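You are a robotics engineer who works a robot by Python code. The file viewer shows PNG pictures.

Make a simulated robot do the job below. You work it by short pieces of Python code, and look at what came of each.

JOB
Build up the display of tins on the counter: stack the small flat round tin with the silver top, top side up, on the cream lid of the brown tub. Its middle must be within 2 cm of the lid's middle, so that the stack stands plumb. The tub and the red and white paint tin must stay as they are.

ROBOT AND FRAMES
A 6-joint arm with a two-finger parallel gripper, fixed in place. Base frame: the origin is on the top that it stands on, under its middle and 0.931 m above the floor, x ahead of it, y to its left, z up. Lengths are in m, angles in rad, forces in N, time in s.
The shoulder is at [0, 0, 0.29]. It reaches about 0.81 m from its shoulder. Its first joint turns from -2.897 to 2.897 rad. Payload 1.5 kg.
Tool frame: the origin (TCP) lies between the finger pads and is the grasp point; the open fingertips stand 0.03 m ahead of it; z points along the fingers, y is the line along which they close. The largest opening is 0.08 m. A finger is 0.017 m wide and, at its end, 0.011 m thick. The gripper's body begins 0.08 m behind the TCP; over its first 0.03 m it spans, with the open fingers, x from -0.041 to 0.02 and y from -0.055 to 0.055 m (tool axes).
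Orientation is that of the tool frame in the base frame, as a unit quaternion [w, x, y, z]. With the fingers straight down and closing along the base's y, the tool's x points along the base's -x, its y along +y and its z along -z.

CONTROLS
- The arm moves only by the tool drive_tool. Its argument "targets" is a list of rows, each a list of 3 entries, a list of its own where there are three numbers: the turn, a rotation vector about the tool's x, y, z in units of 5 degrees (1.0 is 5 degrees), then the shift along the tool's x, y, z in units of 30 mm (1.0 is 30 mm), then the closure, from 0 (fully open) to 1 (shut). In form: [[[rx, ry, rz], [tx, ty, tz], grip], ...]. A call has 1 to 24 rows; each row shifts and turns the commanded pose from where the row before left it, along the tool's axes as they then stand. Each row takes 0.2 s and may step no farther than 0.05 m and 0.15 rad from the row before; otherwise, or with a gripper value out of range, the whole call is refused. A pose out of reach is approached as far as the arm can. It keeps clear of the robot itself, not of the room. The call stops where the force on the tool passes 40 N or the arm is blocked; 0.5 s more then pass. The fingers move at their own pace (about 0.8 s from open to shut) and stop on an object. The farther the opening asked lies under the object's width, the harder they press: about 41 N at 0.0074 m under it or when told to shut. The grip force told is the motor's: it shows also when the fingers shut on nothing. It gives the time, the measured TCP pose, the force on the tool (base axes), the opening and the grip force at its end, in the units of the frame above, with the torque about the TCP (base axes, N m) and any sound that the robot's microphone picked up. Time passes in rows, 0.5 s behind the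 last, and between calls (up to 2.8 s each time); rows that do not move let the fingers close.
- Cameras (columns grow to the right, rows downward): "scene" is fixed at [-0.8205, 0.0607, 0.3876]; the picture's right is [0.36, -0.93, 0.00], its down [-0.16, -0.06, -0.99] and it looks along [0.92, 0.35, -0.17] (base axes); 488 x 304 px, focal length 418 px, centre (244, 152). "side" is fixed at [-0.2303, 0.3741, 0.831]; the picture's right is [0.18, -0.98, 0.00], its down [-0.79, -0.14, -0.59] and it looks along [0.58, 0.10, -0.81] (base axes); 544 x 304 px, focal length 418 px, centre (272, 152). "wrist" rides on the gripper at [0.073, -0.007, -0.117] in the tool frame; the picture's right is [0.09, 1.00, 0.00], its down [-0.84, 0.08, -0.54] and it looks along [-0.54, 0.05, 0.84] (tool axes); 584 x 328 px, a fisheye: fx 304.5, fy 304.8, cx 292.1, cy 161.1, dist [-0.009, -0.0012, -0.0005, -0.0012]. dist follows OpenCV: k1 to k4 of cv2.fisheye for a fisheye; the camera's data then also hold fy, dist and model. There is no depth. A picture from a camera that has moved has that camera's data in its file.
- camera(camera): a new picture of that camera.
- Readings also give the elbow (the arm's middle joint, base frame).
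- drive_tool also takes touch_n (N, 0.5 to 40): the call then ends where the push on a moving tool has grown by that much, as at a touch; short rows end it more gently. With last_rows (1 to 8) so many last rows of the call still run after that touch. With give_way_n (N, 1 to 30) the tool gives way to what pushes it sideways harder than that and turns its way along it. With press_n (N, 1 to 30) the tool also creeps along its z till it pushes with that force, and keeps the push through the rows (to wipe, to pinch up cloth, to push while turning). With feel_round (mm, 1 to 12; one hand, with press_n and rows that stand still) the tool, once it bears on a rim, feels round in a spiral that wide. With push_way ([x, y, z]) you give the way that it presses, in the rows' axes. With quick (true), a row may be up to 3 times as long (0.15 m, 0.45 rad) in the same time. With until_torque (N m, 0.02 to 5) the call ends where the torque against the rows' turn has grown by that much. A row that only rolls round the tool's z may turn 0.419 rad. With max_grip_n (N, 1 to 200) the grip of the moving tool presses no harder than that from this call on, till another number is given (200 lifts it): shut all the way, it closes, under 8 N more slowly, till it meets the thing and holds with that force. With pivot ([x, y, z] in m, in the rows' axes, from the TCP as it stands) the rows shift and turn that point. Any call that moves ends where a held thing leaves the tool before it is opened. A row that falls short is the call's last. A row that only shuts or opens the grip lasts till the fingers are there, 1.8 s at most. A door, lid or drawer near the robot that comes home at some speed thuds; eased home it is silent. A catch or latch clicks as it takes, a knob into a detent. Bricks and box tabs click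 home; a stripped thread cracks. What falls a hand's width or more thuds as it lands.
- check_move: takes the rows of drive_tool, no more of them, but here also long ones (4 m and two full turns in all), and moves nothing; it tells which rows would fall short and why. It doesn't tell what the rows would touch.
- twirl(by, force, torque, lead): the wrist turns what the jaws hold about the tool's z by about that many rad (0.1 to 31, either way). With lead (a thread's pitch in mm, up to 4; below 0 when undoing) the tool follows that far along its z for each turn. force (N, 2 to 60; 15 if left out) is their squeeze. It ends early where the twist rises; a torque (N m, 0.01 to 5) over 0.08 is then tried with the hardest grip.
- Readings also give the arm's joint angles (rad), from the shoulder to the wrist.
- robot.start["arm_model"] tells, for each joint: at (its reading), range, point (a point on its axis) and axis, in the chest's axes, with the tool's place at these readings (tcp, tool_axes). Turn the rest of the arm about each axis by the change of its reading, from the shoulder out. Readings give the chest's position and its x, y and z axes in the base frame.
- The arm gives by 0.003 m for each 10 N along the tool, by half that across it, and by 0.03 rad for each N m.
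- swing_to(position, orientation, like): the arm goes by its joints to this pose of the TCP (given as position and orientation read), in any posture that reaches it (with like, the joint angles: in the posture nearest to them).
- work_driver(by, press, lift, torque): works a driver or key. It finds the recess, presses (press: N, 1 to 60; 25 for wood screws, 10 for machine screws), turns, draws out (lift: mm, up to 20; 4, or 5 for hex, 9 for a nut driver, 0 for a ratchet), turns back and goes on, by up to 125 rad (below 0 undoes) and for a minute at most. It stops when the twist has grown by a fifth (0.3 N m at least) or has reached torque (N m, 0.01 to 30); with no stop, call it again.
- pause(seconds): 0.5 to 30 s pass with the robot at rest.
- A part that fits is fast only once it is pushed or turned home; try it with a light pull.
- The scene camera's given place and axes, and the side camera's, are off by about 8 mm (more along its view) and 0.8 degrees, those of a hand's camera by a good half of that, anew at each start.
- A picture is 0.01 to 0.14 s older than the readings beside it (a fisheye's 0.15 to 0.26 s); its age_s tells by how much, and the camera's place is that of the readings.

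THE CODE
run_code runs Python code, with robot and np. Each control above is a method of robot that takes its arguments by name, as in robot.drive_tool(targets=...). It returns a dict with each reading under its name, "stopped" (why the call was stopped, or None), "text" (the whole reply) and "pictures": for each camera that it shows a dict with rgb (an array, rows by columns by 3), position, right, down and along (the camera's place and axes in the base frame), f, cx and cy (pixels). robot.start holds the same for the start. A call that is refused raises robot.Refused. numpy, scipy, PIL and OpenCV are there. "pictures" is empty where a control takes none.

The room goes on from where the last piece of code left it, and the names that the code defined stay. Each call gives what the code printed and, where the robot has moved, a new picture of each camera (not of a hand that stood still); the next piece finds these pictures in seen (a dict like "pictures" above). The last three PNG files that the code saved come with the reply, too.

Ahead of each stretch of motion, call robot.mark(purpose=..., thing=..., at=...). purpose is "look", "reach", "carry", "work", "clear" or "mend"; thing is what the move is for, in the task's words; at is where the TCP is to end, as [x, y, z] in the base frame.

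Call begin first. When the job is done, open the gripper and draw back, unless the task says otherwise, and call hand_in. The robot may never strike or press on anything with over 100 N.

Request:
begin()

```text
The code runs in /workdir/runs/start0.
t: 0.0
position: [0.3364, 0.1941, 0.3644]
orientation: [0.001, 0.0, 1.0, 0.001]
contact_force: [-0.4, 0.5, 0.0]
ft_torque: [0.01, 0.02, -0.02]
opening: 0.08
finger_force: 0.0
joint angles: [-0.522, 0.264, 0.0, 1.349, -0.585, 1.85, -0.061]
elbow: [0.0958, 0.0556, 0.5725]
chest position: [0.0019, 0.0001, 0.2903]
chest axes: [[1.0, -0.0002, 0.0], [0.0002, 1.0, 0.0], [0.0, 0.0, 1.0]]
at 0 s; pictures: scene, wrist, side
```

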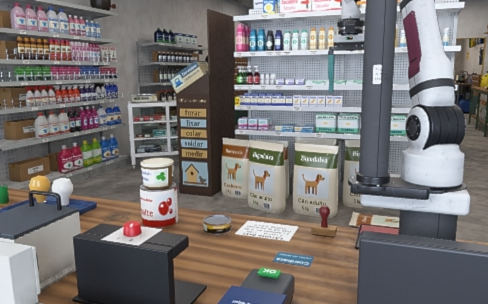

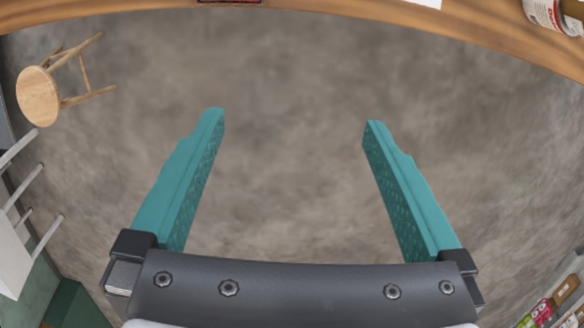

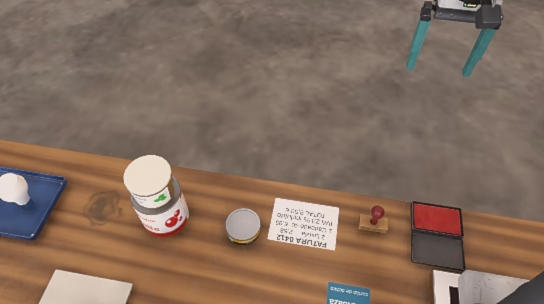

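```python
from PIL import Image
import cv2
print(robot.start.keys())
print(robot.start['arm_model'])
P=robot.start['pictures']
for k,v in P.items():
    print(k,{a:b for a,b in v.items() if a!='rgb'})
def crop(p,box,s,name):
    im=Image.fromarray(p['rgb']).crop(box); im=im.resize((im.width*s,im.height*s),Image.BICUBIC); im.save(name)
crop(P['scene'],(120,140,270,250),7,'a.png')
crop(P['side'],(110,140,280,260),7,'b.png')
crop(P['scene'],(0,0,488,304),3,'c.png')
```

```text
dict_keys(['stopped', 'text', 't', 'position', 'orientation', 'contact_force', 'ft_torque', 'opening', 'finger_force', 'joint angles', 'elbow', 'chest position', 'chest axes', 'pictures', 'arm_model'])
{'at': [-0.52255, 0.26424, 0.0, 1.35001, -0.58416, 1.84918, -0.06109], 'range': [[-2.86234, 2.86234], [-1.46608, 2.05949], [0.0, 0.0], [0.03491, 2.56563], [-2.86234, 2.86234], [-2.86234, 2.86234], [-3.00197, 3.00197]], 'point': [[0.0, 0.0, -0.1], [0.0, 0.0, 0.0], [0.0204, 0.0117, 0.0869], [0.093, 0.0536, 0.2818], [0.1717, 0.0989, 0.3079], [0.3365, 0.1938, 0.2996], [0.3365, 0.1939, 0.2296]], 'axis': [[0.0, 0.0, -1.0], [-0.4991, 0.8665, 0.0], [0.0, 0.0, 0.0], [-0.4991, 0.8665, 0.0], [0.8657, 0.4987, -0.0433], [0.0545, 0.865, -0.4987], [-0.0001, 0.0017, -1.0]], 'slides': [False, False, False, False, False, False, False], 'tcp': [0.3365, 0.1942, 0.0746], 'tool_axes': [[-1.0, 0.002, 0.0001], [0.002, 1.0, 0.0017], [-0.0001, 0.0017, -1.0]]}
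scene {'position': array([-0.8205,  0.0607,  0.3876]), 'right': array([ 0.3576, -0.9339,  0.    ]), 'down': array([-0.1593, -0.061 , -0.9853]), 'along': array([ 0.9202,  0.3524, -0.1706]), 'f': 417.6, 'cx': 244.0, 'cy': 152.0, 'age_s': 0.036}
wrist {'position': array([0.2626, 0.1878, 0.4811]), 'right': array([-0.0883,  0.996 ,  0.0019]), 'down': array([0.8365, 0.0733, 0.543 ]), 'along': array([ 0.5407,  0.0495, -0.8398]), 'f': 304.5, 'cx': 292.1, 'cy': 161.1, 'fy': 304.8, 'dist': array([-0.009 , -0.0012, -0.0005, -0.0012]), 'model': 'fisheye', 'age_s': 0.208}
side {'position': array([-0.2303,  0.3741,  0.831 ]), 'right': array([ 0.1765, -0.9843,  0.    ]), 'down': array([-0.7925, -0.1421, -0.5931]), 'along': array([ 0.5838,  0.1047, -0.8051]), 'f': 417.6, 'cx': 272.0, 'cy': 152.0, 'age_s': 0.093}
at 0 s; pictures: a.png, b.png, c.png
```

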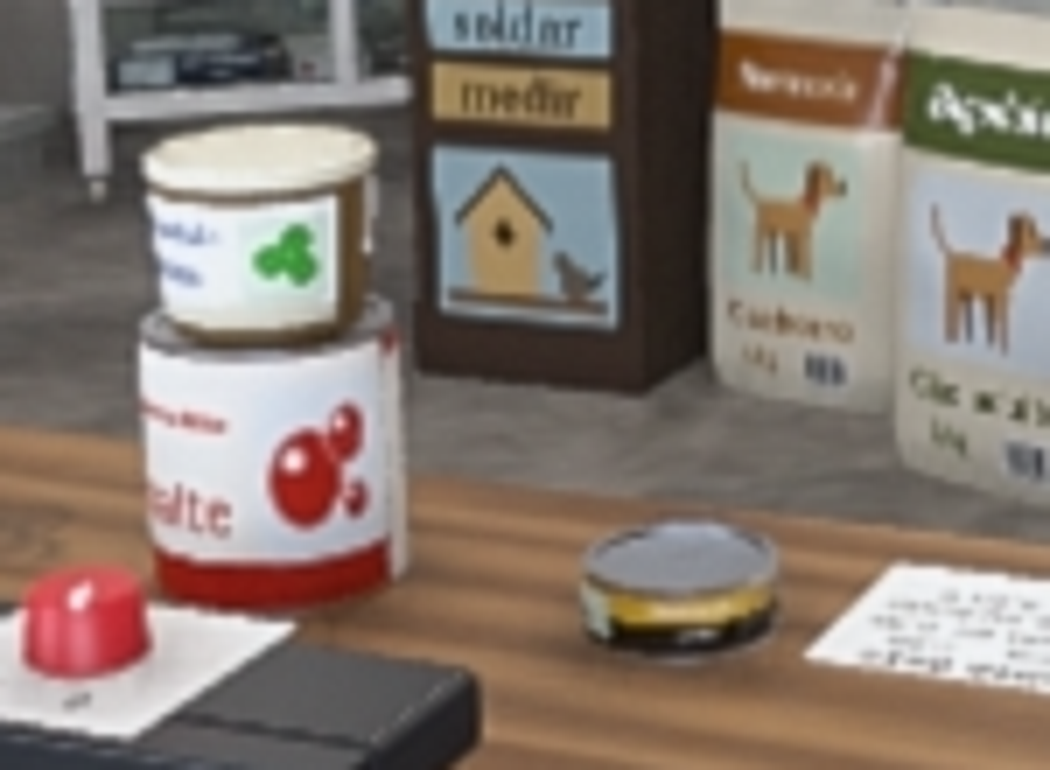

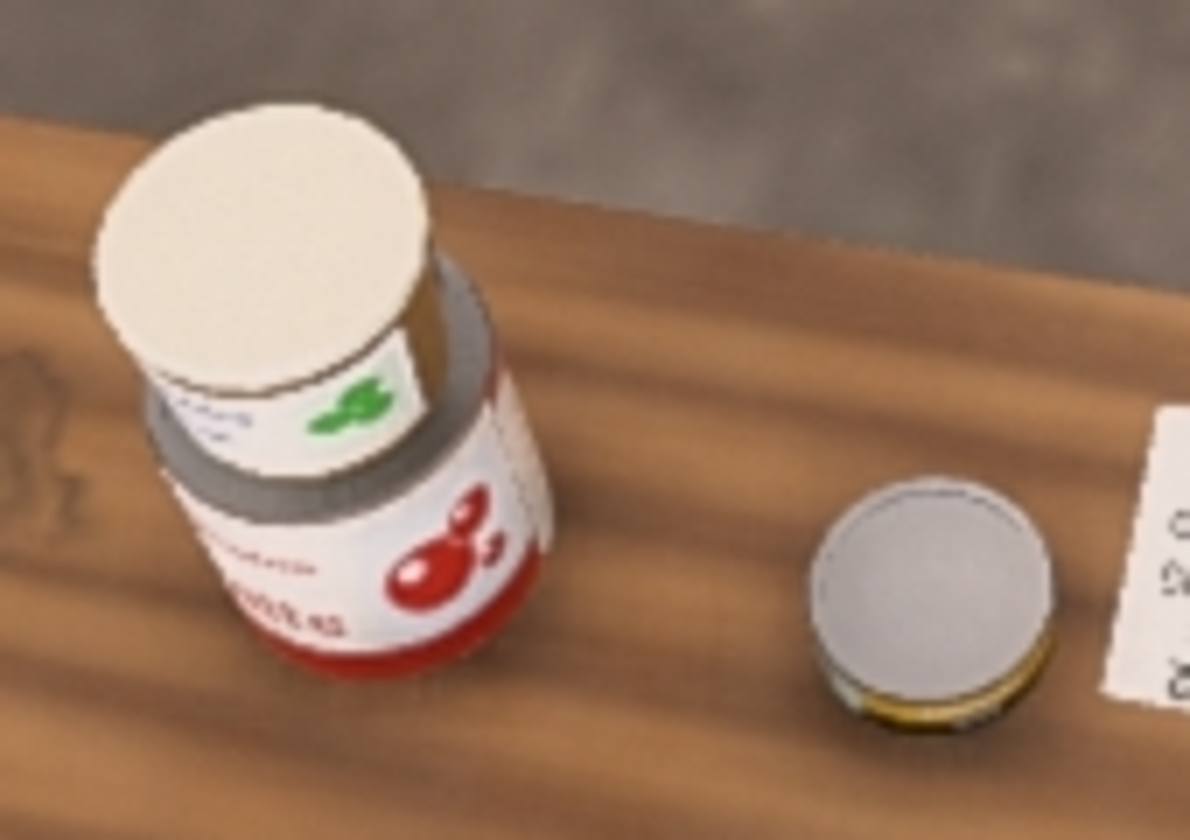

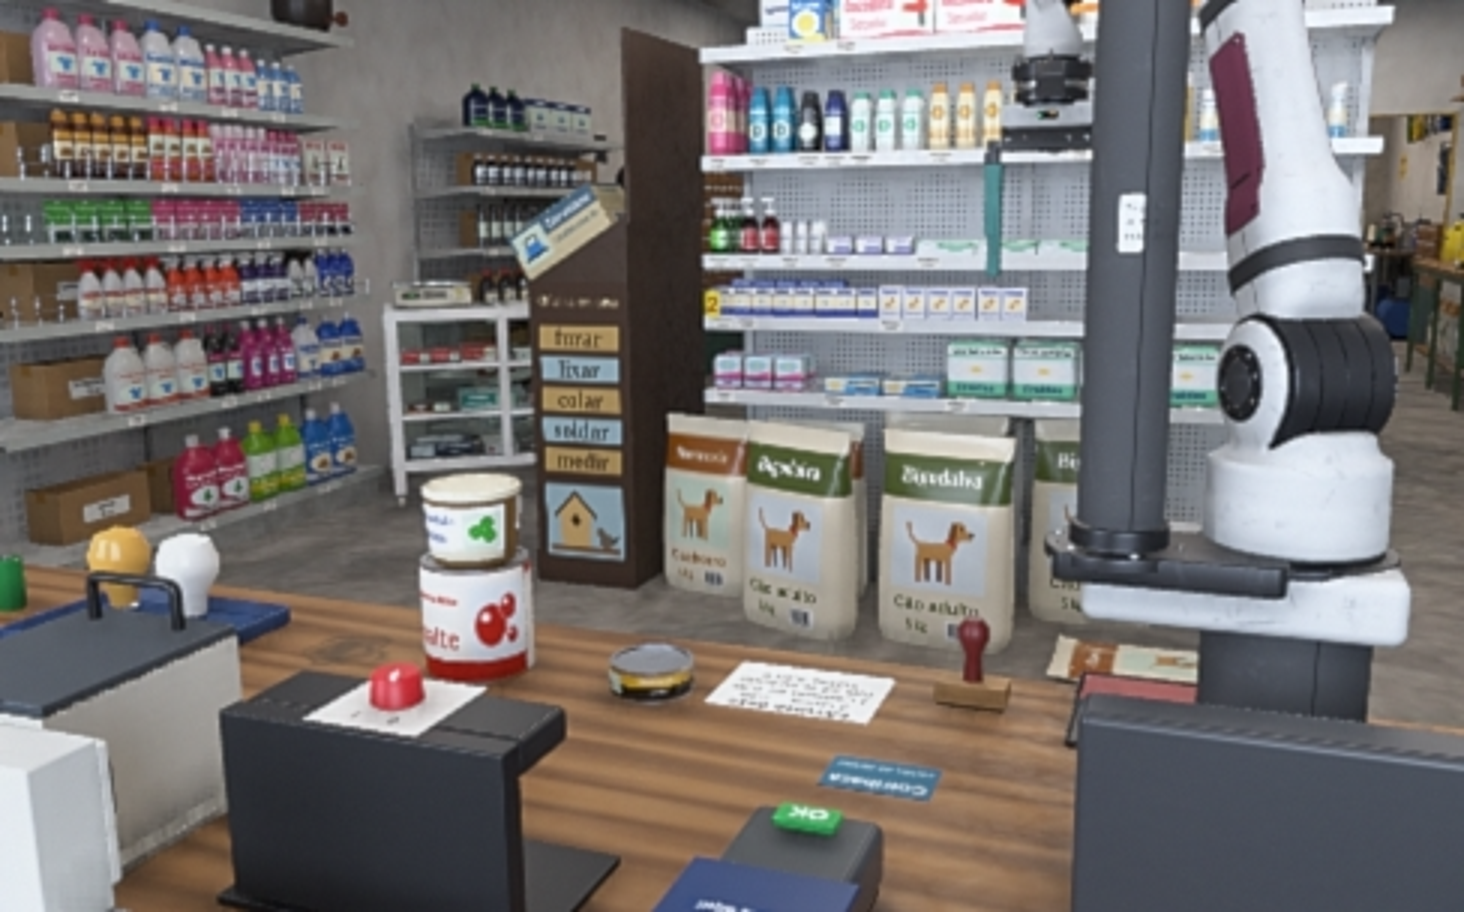

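```python
def ray(p,u,v):
    if p.get('model')=='fisheye':
        K=np.array([[p['f'],0,p['cx']],[0,p['fy'],p['cy']],[0,0,1]])
        x,y=cv2.fisheye.undistortPoints(np.array([[[u,v]]],float),K,np.array(p['dist']))[0,0]
    else:
        x=(u-p['cx'])/p['f'];y=(v-p['cy'])/p['f']
    d=p['right']*x+p['down']*y+p['along']; return np.array(p['position']),d/np.linalg.norm(d)
def proj(p,X):
    X=np.atleast_2d(X)-p['position']
    c=np.stack([X@p['right'],X@p['down'],X@p['along']],1)
    if p.get('model')=='fisheye':
        r=np.hypot(c[:,0],c[:,1]);th=np.arctan2(r,c[:,2]);k=p['dist']
        td=th*(1+k[0]*th**2+k[1]*th**4+k[2]*th**6+k[3]*th**8)
        return np.stack([p['cx']+p['f']*td*c[:,0]/r,p['cy']+p['fy']*td*c[:,1]/r],1)
    return np.stack([p['cx']+p['f']*c[:,0]/c[:,2],p['cy']+p['f']*c[:,1]/c[:,2]],1)
def tri(rs):
    A=np.zeros((3,3));b=np.zeros(3)
    for o,d in rs:
        M=np.eye(3)-np.outer(d,d);A+=M;b+=M@o
    X=np.linalg.solve(A,b)
    return X,[np.linalg.norm(np.cross(X-o,d)) for o,d in rs]
def onz(r,z):
    o,d=r;return o+d*(z-o[2])/d[2]
sc,sd=P['scene'],P['side']
def A(u,v): return ray(sc,120+u/7-.5,140+v/7-.5)
def B(u,v): return ray(sd,110+u/7-.5,140+v/7-.5)
for n,a,b in [('tin',A(680,560),B(931,590)),('lid',A(260,158),B(262,245)),('paperTL',A(901,561),B(1157,406)),('paperBL',A(805,657),B(1102,692))]:
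    X,e=tri([a,b]);print(n,X,e, np.linalg.norm(X-sc['position']),np.linalg.norm(X-sd['position']),onz(a,0),onz(b,0))
for z in (0.0,0.02,0.03):
    print(z,onz(B(810,595),z),onz(B(1054,590),z),onz(B(935,477),z),onz(B(925,702),z))
print('tin base near',onz(B(925,733),0),onz(A(680,657),0))
print('paint base near',onz(B(385,678),0),onz(A(280,608),0))
for z in (0.15,0.16,0.17):
    print(z,onz(B(94,262),z),onz(B(430,220),z),onz(B(285,103),z),onz(B(235,387),z))
print('edge',onz(B(0,113),0),onz(B(1190,295),0))
print(proj(sd,[[.3364,.1941+.045,.3344],[.3364,.1941-.045,.3344]]),proj(sc,[[.3364,.1941+.045,.3344],[.3364,.1941-.045,.3344],[0,0,0],[0,0,.29]]))
crop(P['side'],(0,0,544,304),3,'a.png')
crop(P['wrist'],(0,0,584,328),3,'b.png')
```

```text
tin [0.15848074 0.5111286  0.01754755] [np.float64(0.003027333196971955), np.float64(0.0030273331969719423)] 1.139398096582287 0.9119386934426843 [ 2.02986394e-01  5.35086373e-01 -5.55111512e-17] [0.16831835 0.51134477 0.        ]
lid [0.15810468 0.69105525 0.16172675] [np.float64(0.004127835029277447), np.float64(0.004127835029277392)] 1.1857628735562957 0.8362090128547188 [0.85773022 1.15011593 0.        ] [0.25440656 0.76310729 0.        ]
paperTL [ 0.24804375  0.45514855 -0.004804  ] [np.float64(0.0018032763536154975), np.float64(0.0018032763536155452)] 1.2047225041356482 0.9664108513996671 [2.33612730e-01 4.51699062e-01 5.55111512e-17] [0.2461298  0.45307152 0.        ]
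paperBL [ 0.14726612  0.45541982 -0.00998042] [np.float64(0.002471686583345468), np.float64(0.0024716865833453233)] 1.1182330646905627 0.9254280932066312 [0.12138594 0.44744943 0.        ] [0.14390536 0.45226747 0.        ]
0.0 [0.15994673 0.54825423 0.        ] [0.17512227 0.47340088 0.        ] [0.20767648 0.51880081 0.        ] [1.31114025e-01 5.04930106e-01 1.11022302e-16]
0.02 [0.15055451 0.54406279 0.02      ] [0.16536481 0.47101097 0.02      ] [0.19713553 0.51531824 0.02      ] [0.12241573 0.50178137 0.02      ]
0.03 [0.1458584  0.54196707 0.03      ] [0.16048609 0.46981601 0.03      ] [0.19186506 0.51357695 0.03      ] [0.11806659 0.500207   0.03      ]
tin base near [0.1212246  0.50271322 0.        ] [0.10503824 0.49014271 0.        ]
paint base near [0.10956851 0.67003427 0.        ] [0.0973944  0.65492381 0.        ]
0.15 [0.15333147 0.7367453  0.15      ] [0.18318666 0.64952451 0.15      ] [0.21468016 0.70354378 0.15      ] [0.12213741 0.6840033  0.15      ]
0.16 [0.14769811 0.73142011 0.16      ] [0.1771149  0.64548009 0.16      ] [0.20814595 0.69870613 0.16      ] [0.11696212 0.67945259 0.16      ]
0.17 [0.14206476 0.72609492 0.17      ] [0.17104315 0.64143568 0.17      ] [0.20161173 0.69386849 0.17      ] [0.11178682 0.67490189 0.17      ]
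edge [0.29090514 0.87302324 0.        ] [ 2.90266637e-01  4.49564202e-01 -1.11022302e-16]
[[407.74029579  73.09052517]
 [461.86743935  79.59194985]] [[334.79339758  99.54530141]
 [369.16979562 100.11460493]
 [426.80673627 285.09771565]
 [438.8610793  134.83608429]]
at 0 s; pictures: a.png, b.png
```

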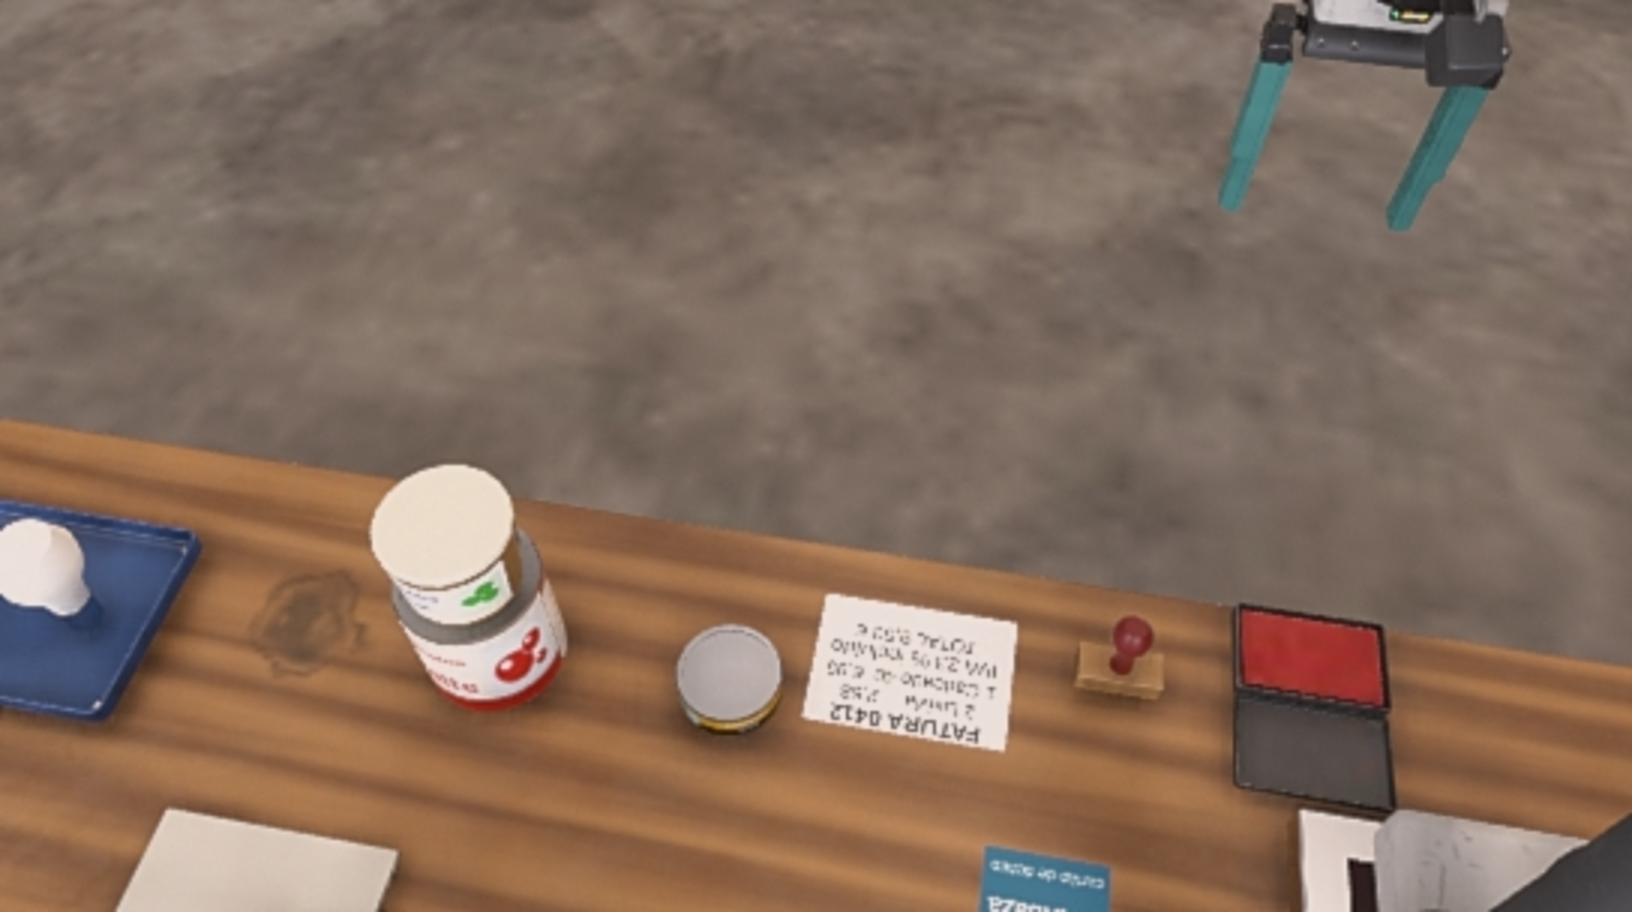

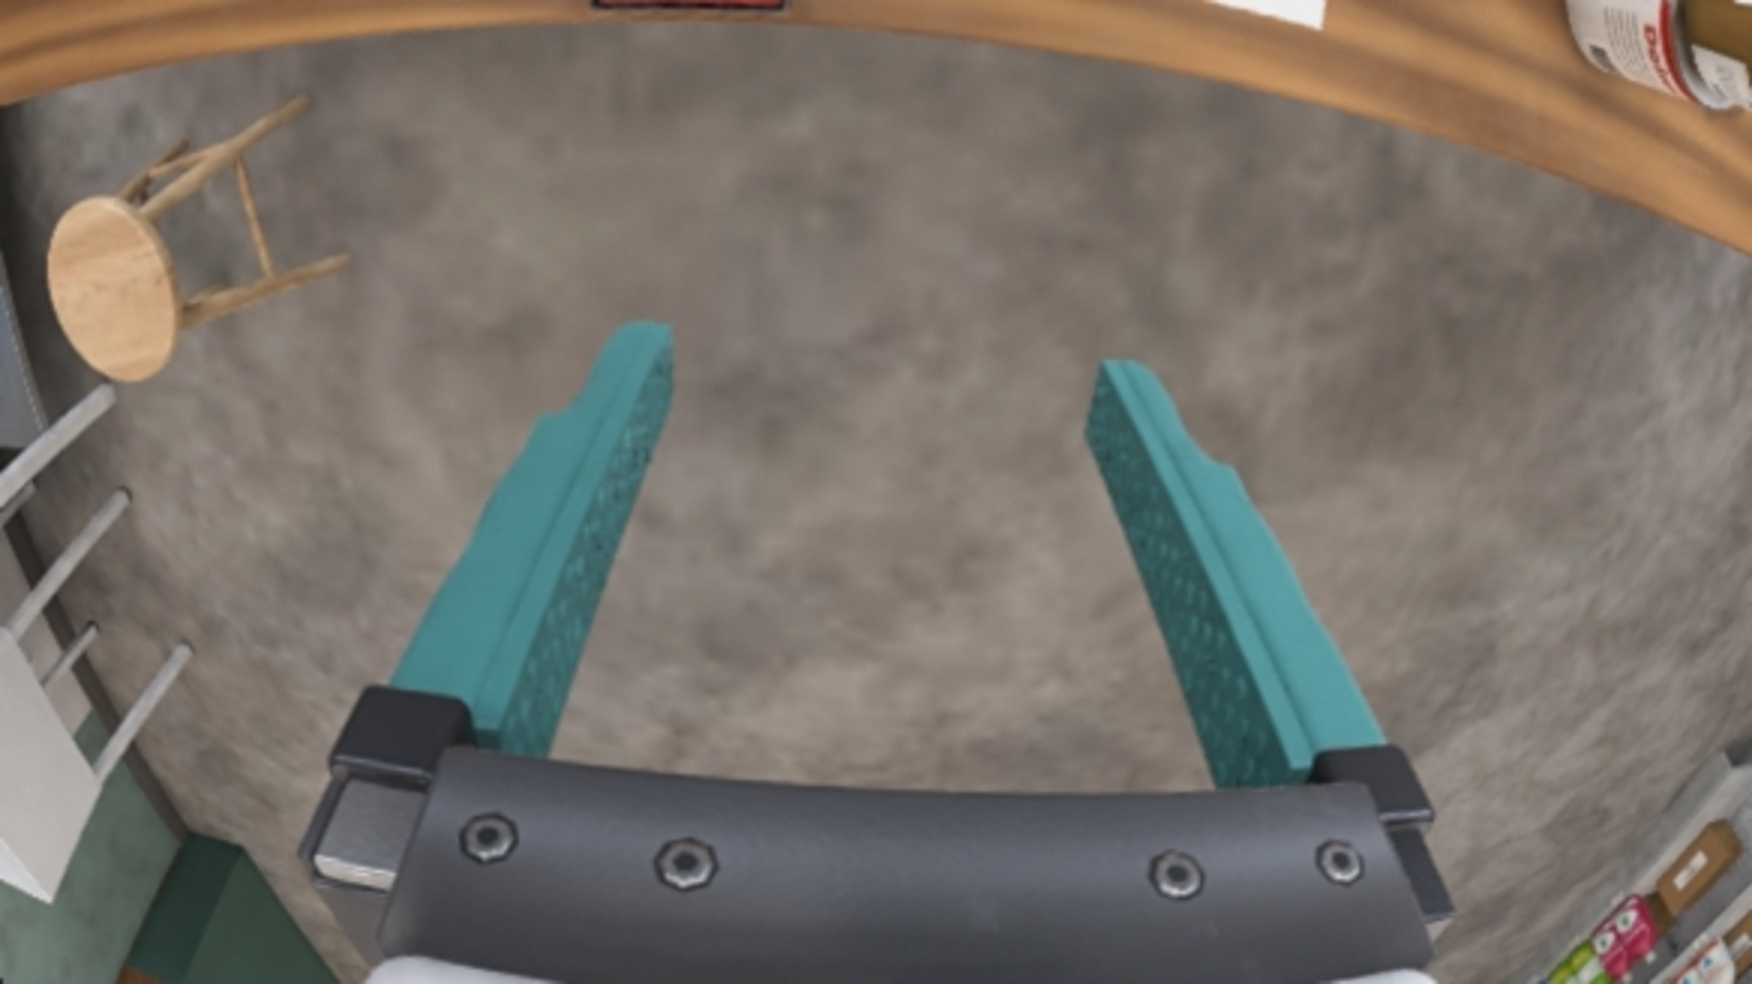

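```python
from scipy.spatial.transform import Rotation as Rot, Slerp
from scipy.optimize import least_squares
M=robot.start['arm_model'];CH=np.array([0,0,0.29])
def fk(q):
    R=np.eye(3);t=np.zeros(3)
    for i in range(7):
        a=np.array(M['axis'][i])
        if np.linalg.norm(a)<.5: continue
        a=a/np.linalg.norm(a);p=np.array(M['point'][i])
        Ri=Rot.from_rotvec(a*(q[i]-M['at'][i])).as_matrix()
        t=t+R@(p-Ri@p);R=R@Ri
    return R@np.array(M['tcp'])+t+CH, R@np.array(M['tool_axes']).T
idx=[0,1,3,4,5,6]
def ik(p,R,q0):
    def f(x):
        q=np.zeros(7);q[idx]=x;pp,RR=fk(q)
        return np.r_[pp-p,0.2*Rot.from_matrix(RR@R.T).as_rotvec()]
    s=least_squares(f,np.array(q0)[idx]);q=np.zeros(7);q[idx]=s.x
    return q,np.linalg.norm(s.fun)
def q2R(q): return Rot.from_quat([q[1],q[2],q[3],q[0]]).as_matrix()
def R2q(R):
    x=Rot.from_matrix(R).as_quat();return [x[3],x[0],x[1],x[2]]
def ori(az,tilt,top=True):
    r=np.array([np.cos(az),np.sin(az),0]);u=np.array([0,0,1.])
    z=np.sin(tilt)*r-np.cos(tilt)*u;x=(np.cos(tilt)*r+np.sin(tilt)*u)*(1 if top else -1)
    return np.stack([x,np.cross(z,x),z],1)
def rows(p0,R0,poses):
    out=[]
    for p,R,g in poses:
        out.append([list(map(float,Rot.from_matrix(R0.T@R).as_rotvec()/np.radians(5))),list(map(float,R0.T@(p-p0)/0.03)),float(g)])
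        p0,R0=p,R
    return out
p0=np.array(robot.start['position']);R0=q2R(robot.start['orientation'])
tin=np.array([0.156,0.508,0.0]);lid=np.array([0.157,0.689,0.168])
for top in (True,False):
  for tl in (42,):
    az=np.arctan2(tin[1],tin[0]);Rg=ori(az,np.radians(tl),top)
    pg=tin+[0,0,0.031]-0.013*np.array([np.cos(az),np.sin(az),0])
    pre=pg-0.08*Rg[:,2]
    sl=Slerp([0,1],Rot.from_matrix([R0,Rg]));q=np.array(M['at'])
    print('top',top,tl,'angle',np.degrees(Rot.from_matrix(R0.T@Rg).magnitude()))
    for s in np.linspace(0,1,11):
        q,e=ik(p0+(pre-p0)*s,sl(s).as_matrix(),q);print(round(s,1),q.round(2),round(e,4))
    q,e=ik(pg,Rg,q);print('grasp',q.round(2),e)
    q,e=ik(pg+[0,0,.1],Rg,q);print('up',q.round(2),e)
    q,e=ik(pg+[0,0,.2],Rg,q);print('up',q.round(2),e)
    az2=np.arctan2(lid[1],lid[0]);Rp=ori(az2,np.radians(tl),top)
    pp=lid+[0,0,0.031]-0.013*np.array([np.cos(az2),np.sin(az2),0])
    q,e=ik(pp+[0,0,.03],Rp,q);print('over',q.round(2),e)
    q,e=ik(pp,Rp,q);print('place',q.round(2),e)
```

```text
top True 42 angle 112.58899133320648
0.0 [-0.52  0.26  0.    1.35 -0.58  1.84 -0.06] 0.0
0.1 [-0.56  0.25  0.    1.48 -0.43  1.7   0.2 ] 0.0
0.2 [-0.59  0.23  0.    1.6  -0.27  1.53  0.45] 0.0
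0.3 [-0.63  0.22  0.    1.73 -0.11  1.34  0.68] 0.0
0.4 [-0.68  0.22  0.    1.85  0.06  1.13  0.89] 0.0
0.5 [-0.74  0.23  0.    1.97  0.26  0.91  1.07] 0.0
0.6 [-0.82  0.26  0.    2.07  0.51  0.67  1.19] 0.0
0.7 [-0.91  0.32  0.    2.16  0.91  0.45  1.16] 0.0
0.8 [-1.02  0.4   0.    2.22  1.65  0.3   0.75] 0.0
0.9 [-1.14  0.5   0.    2.23  2.54  0.34  0.13] 0.0
1.0 [-1.27  0.63  0.    2.2   3.02  0.49 -0.12] 0.0
grasp [-1.27  0.89  0.    1.93  3.02  0.48 -0.12] 1.7693356640654786e-14
up [-1.27  0.6   0.    1.98  3.09  0.21 -0.05] 3.61934243905074e-14
up [-1.27  0.37  0.    1.91  3.18 -0.14  0.04] 8.440848019374679e-14
over [-1.35  0.97  0.    0.85  3.32 -0.69  0.18] 1.4944859677805852e-10
place [-1.35  1.    0.    0.9   3.29 -0.59  0.15] 4.115133425434088e-10
top False 42 angle 82.59212257845475
0.0 [-0.52  0.26  0.    1.35 -0.58  1.84 -0.06] 0.0
0.1 [-0.6   0.19  0.    1.55 -0.46  1.57  0.01] 0.0
0.2 [-0.68  0.14  0.    1.72 -0.36  1.33  0.06] 0.0
0.3 [-0.76  0.12  0.    1.86 -0.28  1.09  0.1 ] 0.0
0.4 [-0.85  0.12  0.    1.98 -0.21  0.85  0.13] 0.0
0.5 [-0.93  0.14  0.    2.08 -0.15  0.61  0.15] 0.0
0.6 [-1.01  0.2   0.    2.16 -0.1   0.37  0.18] 0.0
0.7 [-1.09  0.27  0.    2.21 -0.1   0.14  0.24] 0.0
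0.8 [-1.16  0.38  0.    2.24  0.16 -0.09  0.04] 0.0
0.9 [-1.22  0.5   0.    2.24  0.11 -0.3   0.12] 0.0
1.0 [-1.27  0.63  0.    2.2   0.12 -0.49  0.12] 0.0
grasp [-1.27  0.89  0.    1.93  0.12 -0.48  0.12] 2.7104054114472466e-14
up [-1.27  0.6   0.    1.98  0.05 -0.21  0.05] 3.138622855459973e-14
up [-1.27  0.37  0.    1.91 -0.04  0.14 -0.04] 4.129398870331429e-15
over [-1.35  0.97  0.    0.85 -0.18  0.69 -0.18] 1.4899298008128017e-10
place [-1.35  1.    0.    0.9  -0.15  0.59 -0.15] 4.0848514517197156e-10
at 0 s; pictures: none, as the robot has not moved
```

```python
TL=np.radians(40)
az=np.arctan2(tin[1],tin[0]);Rg=ori(az,TL,False);er=np.array([np.cos(az),np.sin(az),0])
pg=tin+[0,0,0.032]-0.013*er
pre=pg-0.075*Rg[:,2]
qa=np.array(M['at']);qb,e=ik(pre,Rg,[-1.27,.63,0,2.2,.12,-.49,.12]);print(pre,qb,e)
for s in np.linspace(0,1,11):
    p,R=fk(qa+(qb-qa)*s);print(p.round(3),(p+0.03*R[:,2]).round(3),(p+R@[.073,-.007,-.117]).round(3))
az2=np.arctan2(lid[1],lid[0]);Rp=ori(az2,TL,False);er2=np.array([np.cos(az2),np.sin(az2),0])
pp=lid+[0,0,0.032]-0.013*er2
print(ik(pp+[0,0,.035],Rp,[-1.35,.97,0,.85,-.18,.69,-.18]))
r=robot.check_move(targets=rows(p0,R0,[(pre,Rg,0),(pg,Rg,0),(pg+[0,0,.2],Rg,0),(pp+[0,0,.035],Rp,0),(pp,Rp,0)]));print(r['text'])
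```

```text
[0.13803166 0.4494877  0.08945333] [-1.27268647  0.63150366  0.          2.15994545  0.10156317 -0.40248914
  0.10153569] 1.2260482354754214e-13
[0.336 0.194 0.365] [0.336 0.194 0.335] [0.263 0.187 0.482]
[0.343 0.225 0.328] [0.345 0.225 0.298] [0.265 0.206 0.44 ]
[0.342 0.26  0.292] [0.346 0.261 0.262] [0.263 0.227 0.399]
[0.335 0.296 0.256] [0.34  0.298 0.227] [0.255 0.248 0.358]
[0.32  0.331 0.223] [0.326 0.335 0.194] [0.243 0.268 0.319]
[0.299 0.364 0.193] [0.306 0.37  0.164] [0.226 0.286 0.281]
[0.272 0.392 0.165] [0.279 0.401 0.137] [0.206 0.302 0.245]
[0.242 0.416 0.14 ] [0.249 0.427 0.113] [0.182 0.313 0.212]
[0.208 0.433 0.119] [0.215 0.447 0.094] [0.157 0.321 0.182]
[0.173 0.444 0.102] [0.18  0.461 0.078] [0.132 0.324 0.155]
[0.138 0.449 0.089] [0.144 0.468 0.066] [0.106 0.322 0.132]
(array([-1.34668587,  0.99649925,  0.        ,  0.75370721, -0.21034588,
        0.80640132, -0.21023319]), np.float64(3.133127174874893e-10))
would fall short: row 1, 2 (row 1: the arm can't take that pose from this posture; short by 0.092 m and 0.297 rad; another posture of the arm reaches the last pose)
at 0 s; pictures: scene, wrist, side
```

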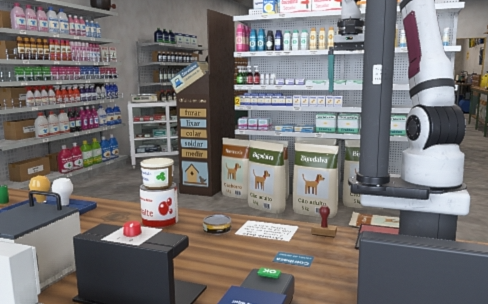

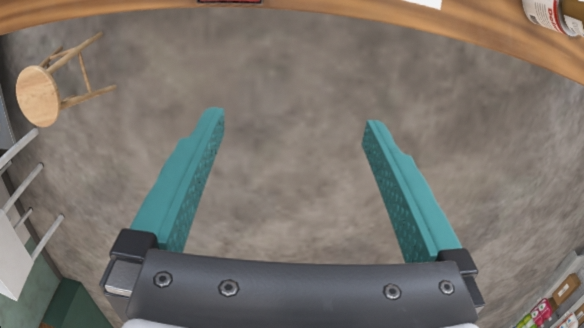

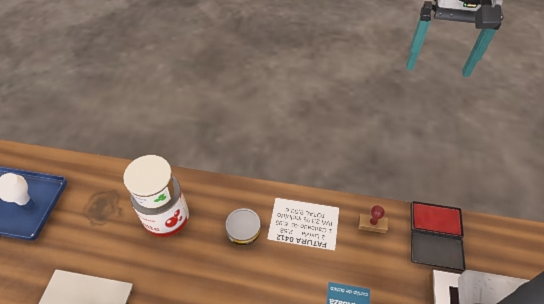

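```python
def seg(pa,Ra,pb,Rb,n):
    sl=Slerp([0,1],Rot.from_matrix([Ra,Rb]))
    return [(pa+(pb-pa)*s,sl(s).as_matrix()) for s in np.linspace(0,1,n+1)[1:]]
def E(a): return np.array([np.cos(a),np.sin(a),0])
for top,a1,a2 in [(False,20,77),(False,35,77),(False,45,77),(False,45,60),(False,105,77),(False,115,90),(True,35,65),(True,110,90)]:
    a1r,a2r=np.radians([a1,a2])
    Rg=ori(a1r,TL,top);Rp=ori(a2r,TL,top)
    pg=tin+[0,0,.032]-.013*E(a1r);pre=pg-.075*Rg[:,2];pp=lid+[0,0,.032]-.013*E(a2r)
    Rm=ori((a1r+a2r)/2,TL,top)
    W=[(p0,R0),(pre,Rg),(pg,Rg),(pg+[0,0.02,.2],Rm),(pp+[0,0,.03],Rp),(pp,Rp)]
    q=np.array(M['at']);print(top,a1,a2);Q=[q]
    for a,b in zip(W[:-1],W[1:]):
        for p,R in seg(*a,*b,12):
            q,e=ik(p,R,q);Q.append(q)
        print('   ',q.round(2),round(e,4))
    Q=np.array(Q);print('   min q6',Q[:,5].min().round(2),'travel',abs(np.diff(Q,axis=0)).sum(0).round(2))
    print('   ',robot.check_move(targets=rows(p0,R0,[(p,R,0) for p,R in W[1:]]))['text'])
```

```text
False 20 77
    [-1.66  0.85  0.    1.64 -1.32  0.91  1.92] 0.0
    [-1.55  1.03  0.    1.52 -1.41  0.82  1.98] 0.0
    [-1.46  0.5   0.    1.67 -0.99  0.6   1.11] 0.0
    [-1.35  1.    0.    0.77 -0.21  0.79 -0.2 ] 0.0
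    [-1.35  1.02  0.    0.83 -0.18  0.69 -0.17] 0.0
   min q6 0.54 travel [1.44 2.02 0.   2.17 2.28 1.9  4.26]
    would fall short: row 1, 2, 3, 4, 5 (row 1: the arm would meet the robot's body; short by 0.113 m and 0.192 rad; another posture of the arm reaches the last pose)
False 35 77
    [-1.6   0.74  0.    1.88 -1.61  0.67  2.1 ] 0.0
    [-1.51  0.96  0.    1.71 -1.73  0.61  2.18] 0.0
    [-1.41  0.47  0.    1.73 -0.89  0.46  0.96] 0.0
    [-1.35  1.    0.    0.77 -0.21  0.79 -0.2 ] 0.0
    [-1.35  1.02  0.    0.83 -0.18  0.69 -0.17] 0.0
   min q6 0.44 travel [1.34 1.98 0.   2.19 3.   2.04 4.65]
    would fall short: row 1, 2, 3 (row 1: the arm would meet the robot's body; short by 0.085 m and 0.175 rad; another posture of the arm reaches the last pose)
False 45 77
    [-1.54  0.69  0.    2.   -1.91  0.54  2.29] 0.0
    [-1.46  0.92  0.    1.8  -2.05  0.51  2.37] 0.0
    [-1.38  0.45  0.    1.76 -0.77  0.38  0.79] 0.0
    [-1.35  1.    0.    0.77 -0.21  0.79 -0.2 ] 0.0
    [-1.35  1.02  0.    0.83 -0.18  0.69 -0.17] 0.0
   min q6 0.33 travel [1.21 1.96 0.   2.25 3.72 2.3  5.03]
    would fall short: row 1, 2, 3 (row 1: the arm would meet the robot's body; short by 0.056 m and 0.14 rad; another posture of the arm reaches the last pose)
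False 45 60
    [-1.54  0.69  0.    2.   -1.91  0.54  2.29] 0.0
    [-1.46  0.92  0.    1.8  -2.05  0.51  2.37] 0.0
    [-1.43  0.47  0.    1.72 -0.95  0.52  1.04] 0.0
    [-1.43  1.06  0.    0.64 -0.59  0.94  0.29] 0.0
    [-1.43  1.08  0.    0.72 -0.59  0.84  0.37] 0.0
   min q6 0.43 travel [1.14 1.97 0.   2.34 3.32 2.25 4.59]
    would fall short: row 1, 2, 3, 4, 5 (row 1: the arm would meet the robot's body; short by 0.056 m and 0.14 rad; no clear posture reaches the last pose from here; it does with the tool turned by [0.227, 0.035, 0.122] rad about the base axes)
False 105 77
    [-0.98  0.71  0.    1.95  1.47  0.59 -2.5 ] 0.0
    [-1.07  0.93  0.    1.76  1.63  0.55 -2.57] 0.0
    [-1.16  0.46  0.    1.74  0.66  0.46 -1.19] 0.0
    [-1.35  1.    0.    0.77 -0.21  0.79 -0.2 ] 0.0
    [-1.35  1.02  0.    0.83 -0.18  0.69 -0.17] 0.0
   min q6 0.42 travel [0.82 1.91 0.   2.2  4.07 2.17 4.9 ]
    every row is in reach
False 115 90
    [-0.92  0.77  0.    1.82  1.13  0.73 -2.42] 0.0
    [-1.02  0.97  0.    1.66  1.28  0.66 -2.46] 0.0
    [-1.1   0.51  0.    1.66  0.68  0.67 -1.51] 0.0
    [-1.28  1.03  0.    0.7   0.04  0.87 -0.65] 0.0
    [-1.28  1.05  0.    0.77  0.1   0.77 -0.66] 0.0
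   min q6 0.61 travel [0.76 1.89 0.   2.15 3.17 1.86 4.21]
    every row is in reach
True 35 65
    [-1.6   0.75  0.    1.88 -1.61  0.67  5.24] 0.0
    [-1.51  0.96  0.    1.71 -1.73  0.61  5.32] 0.0
    [-1.44  0.49  0.    1.7  -0.98  0.57  4.23] 0.0
    [-1.41  1.03  0.    0.71 -0.49  0.86  3.32] 0.0
    [-1.41  1.05  0.    0.78 -0.49  0.76  3.38] 0.0
   min q6 0.17 travel [1.28 1.99 0.   2.54 4.15 2.75 7.45]
    would fall short: row 1, 2, 3, 4, 5 (row 1: joint 6 at its end (1 is at the shoulder); short by 0.151 m and 0.855 rad; another posture of the arm reaches the last pose)
True 110 90
    [-0.95  0.74  0.    1.89  1.29  0.65  0.69] 0.0
    [-1.04  0.95  0.    1.71  1.45  0.6   0.64] 0.0
    [-1.11  0.5   0.    1.68  0.69  0.62  1.69] 0.0
    [-1.28  1.03  0.    0.7   0.04  0.87  2.49] 0.0
    [-1.28  1.05  0.    0.77  0.1   0.77  2.48] 0.0
   min q6 0.55 travel [0.76 1.7  0.   1.89 3.49 1.74 3.06]
    every row is in reach
at 0 s; pictures: scene, wrist, side
```

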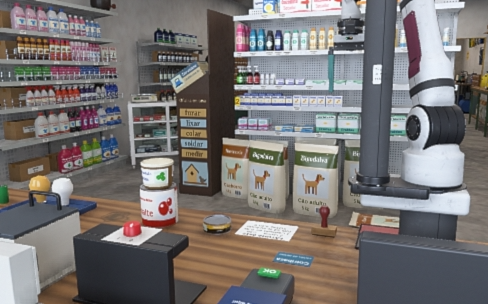

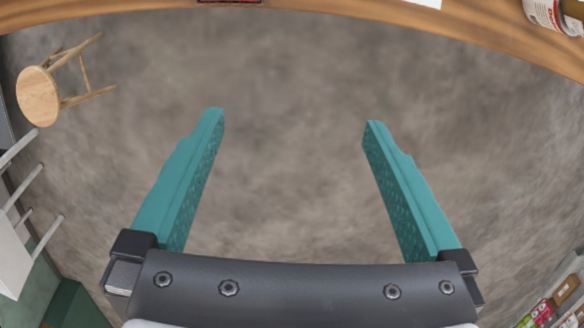

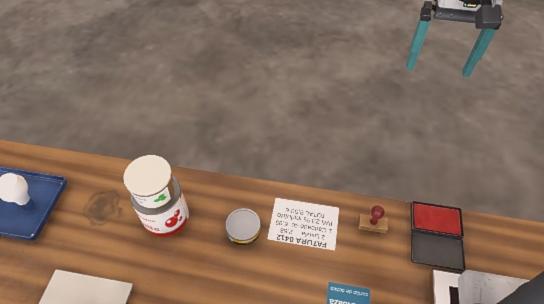

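```python
A1,A2=np.radians([110,90])
Rg=ori(A1,TL,True);Rp=ori(A2,TL,True)
pg=tin+[0,0,.032]-.013*E(A1);pre=pg-.06*Rg[:,2]
def ease(n): 
    t=np.linspace(0,1,n+1)[1:];return t*t*(3-2*t)
def bez(C,s):
    C=[np.array(c,float) for c in C]
    while len(C)>1: C=[a+(b-a)*s for a,b in zip(C[:-1],C[1:])]
    return C[0]
def curve(C,Ra,Rb,n,g):
    sl=Slerp([0,1],Rot.from_matrix([Ra,Rb]))
    u=np.linspace(0,1,400);X=np.array([bez(C,s) for s in u]);L=np.r_[0,np.cumsum(np.linalg.norm(np.diff(X,axis=0),axis=1))];L/=L[-1]
    return [(bez(C,np.interp(s,L,u)),sl(min(s,1)).as_matrix(),g) for s in ease(n)]
path=curve([p0,pre-0.12*Rg[:,2],pre],R0,Rg,16,0)
T=rows(p0,R0,path)
print(max(np.linalg.norm(t[0])*np.radians(5) for t in T),max(np.linalg.norm(t[1])*.03 for t in T))
c=robot.check_move(targets=T)['text'];print(c)
if 'every row is in reach' in c:
    robot.mark(purpose='reach',thing='small flat round tin with the silver top',at=list(map(float,pre)))
    r=robot.drive_tool(targets=T);print(r['text']);cp,cR=pre.copy(),Rg.copy()
    print(pre,R2q(Rg))
```

```text
0.1291633593403521 0.03954172230009509
every row is in reach
t: 3.6
position: [0.1734, 0.4597, 0.0772]
orientation: [-0.279, 0.539, 0.771, 0.195]
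contact_force: [-0.3, 0.5, 0.0]
ft_torque: [0.01, 0.03, 0.05]
opening: 0.08
finger_force: 0.1
joint angles: [-0.967, 0.784, 0.0, 1.855, 1.321, 0.641, 0.681]
elbow: [0.131, 0.1913, 0.4821]
joints allow a turn about the tool's z of: [2.269, -3.665]
chest position: [0.0019, 0.0001, 0.2903]
chest axes: [[1.0, 0.0, 0.0], [0.0, 1.0, 0.0], [0.0, 0.0, 1.0]]
[0.17363704 0.45954263 0.07796267] [np.float64(-0.28016649959323553), np.float64(0.5389855446957563), np.float64(0.7697511313200571), np.float64(0.1961746949690111)]
at 4 s; pictures: scene, wrist, side
```

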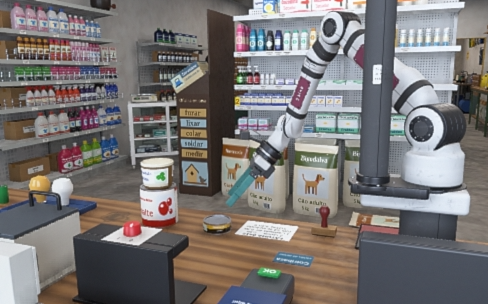

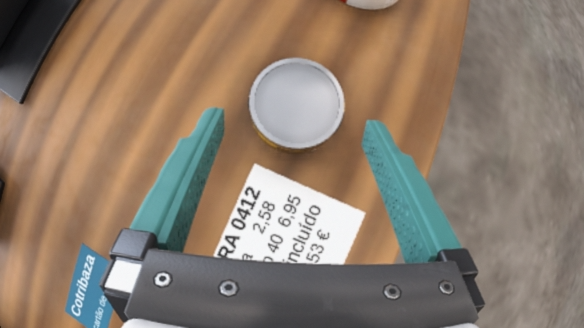

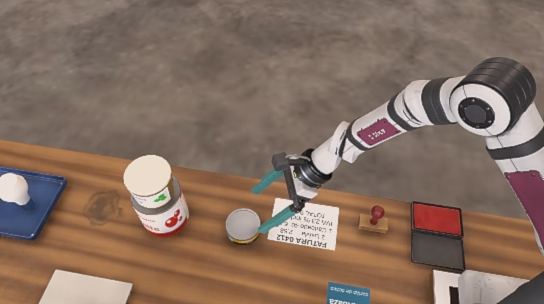

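```python
S1={k:dict(v) for k,v in seen.items()};r1=r
w=S1['wrist'];pm=np.array(r['position']);Rm=q2R(r['orientation'])
print({a:b for a,b in w.items() if a!='rgb'})
from PIL import ImageDraw
def over(p,box,s,name,pts=(),col='red'):
    im=Image.fromarray(p['rgb']).crop(box); im=im.resize((im.width*s,im.height*s),Image.BICUBIC);d=ImageDraw.Draw(im)
    if len(pts):
        for u,v in proj(p,np.array(pts)):
            x=(u+.5-box[0])*s;y=(v+.5-box[1])*s;d.ellipse([x-2,y-2,x+2,y+2],fill=col)
    im.save(name)
tips=[pm+Rm@[x,y,z] for x in(-.0085,.0085) for y in(-.04,.04) for z in (.03,0,-.03,-.06)]+[pm+Rm@[x,y,.03] for x in(-.0085,.0085) for y in(-.051,.051)]
def circ(c,rad,z,n=36): return [[c[0]+rad*np.cos(a),c[1]+rad*np.sin(a),z] for a in np.linspace(0,2*np.pi,n,endpoint=False)]
over(w,(140,40,450,270),5,'a.png',tips+circ(tin,.037,.025))
over(S1['side'],(210,150,350,260),8,'b.png',tips+circ(tin,.037,.025))
over(S1['scene'],(190,160,310,250),9,'c.png',tips+circ(tin,.037,.025))
```

```text
{'position': array([0.1751, 0.4395, 0.2141]), 'right': array([0.9107, 0.4086, 0.0612]), 'down': array([ 0.4131, -0.9028, -0.1195]), 'along': array([ 0.0065,  0.134 , -0.9909]), 'f': 304.5, 'cx': 292.1, 'cy': 161.1, 'fy': 304.8, 'dist': array([-0.009 , -0.0012, -0.0005, -0.0012]), 'model': 'fisheye', 'age_s': 0.207}
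at 4 s; pictures: a.png, b.png, c.png
```

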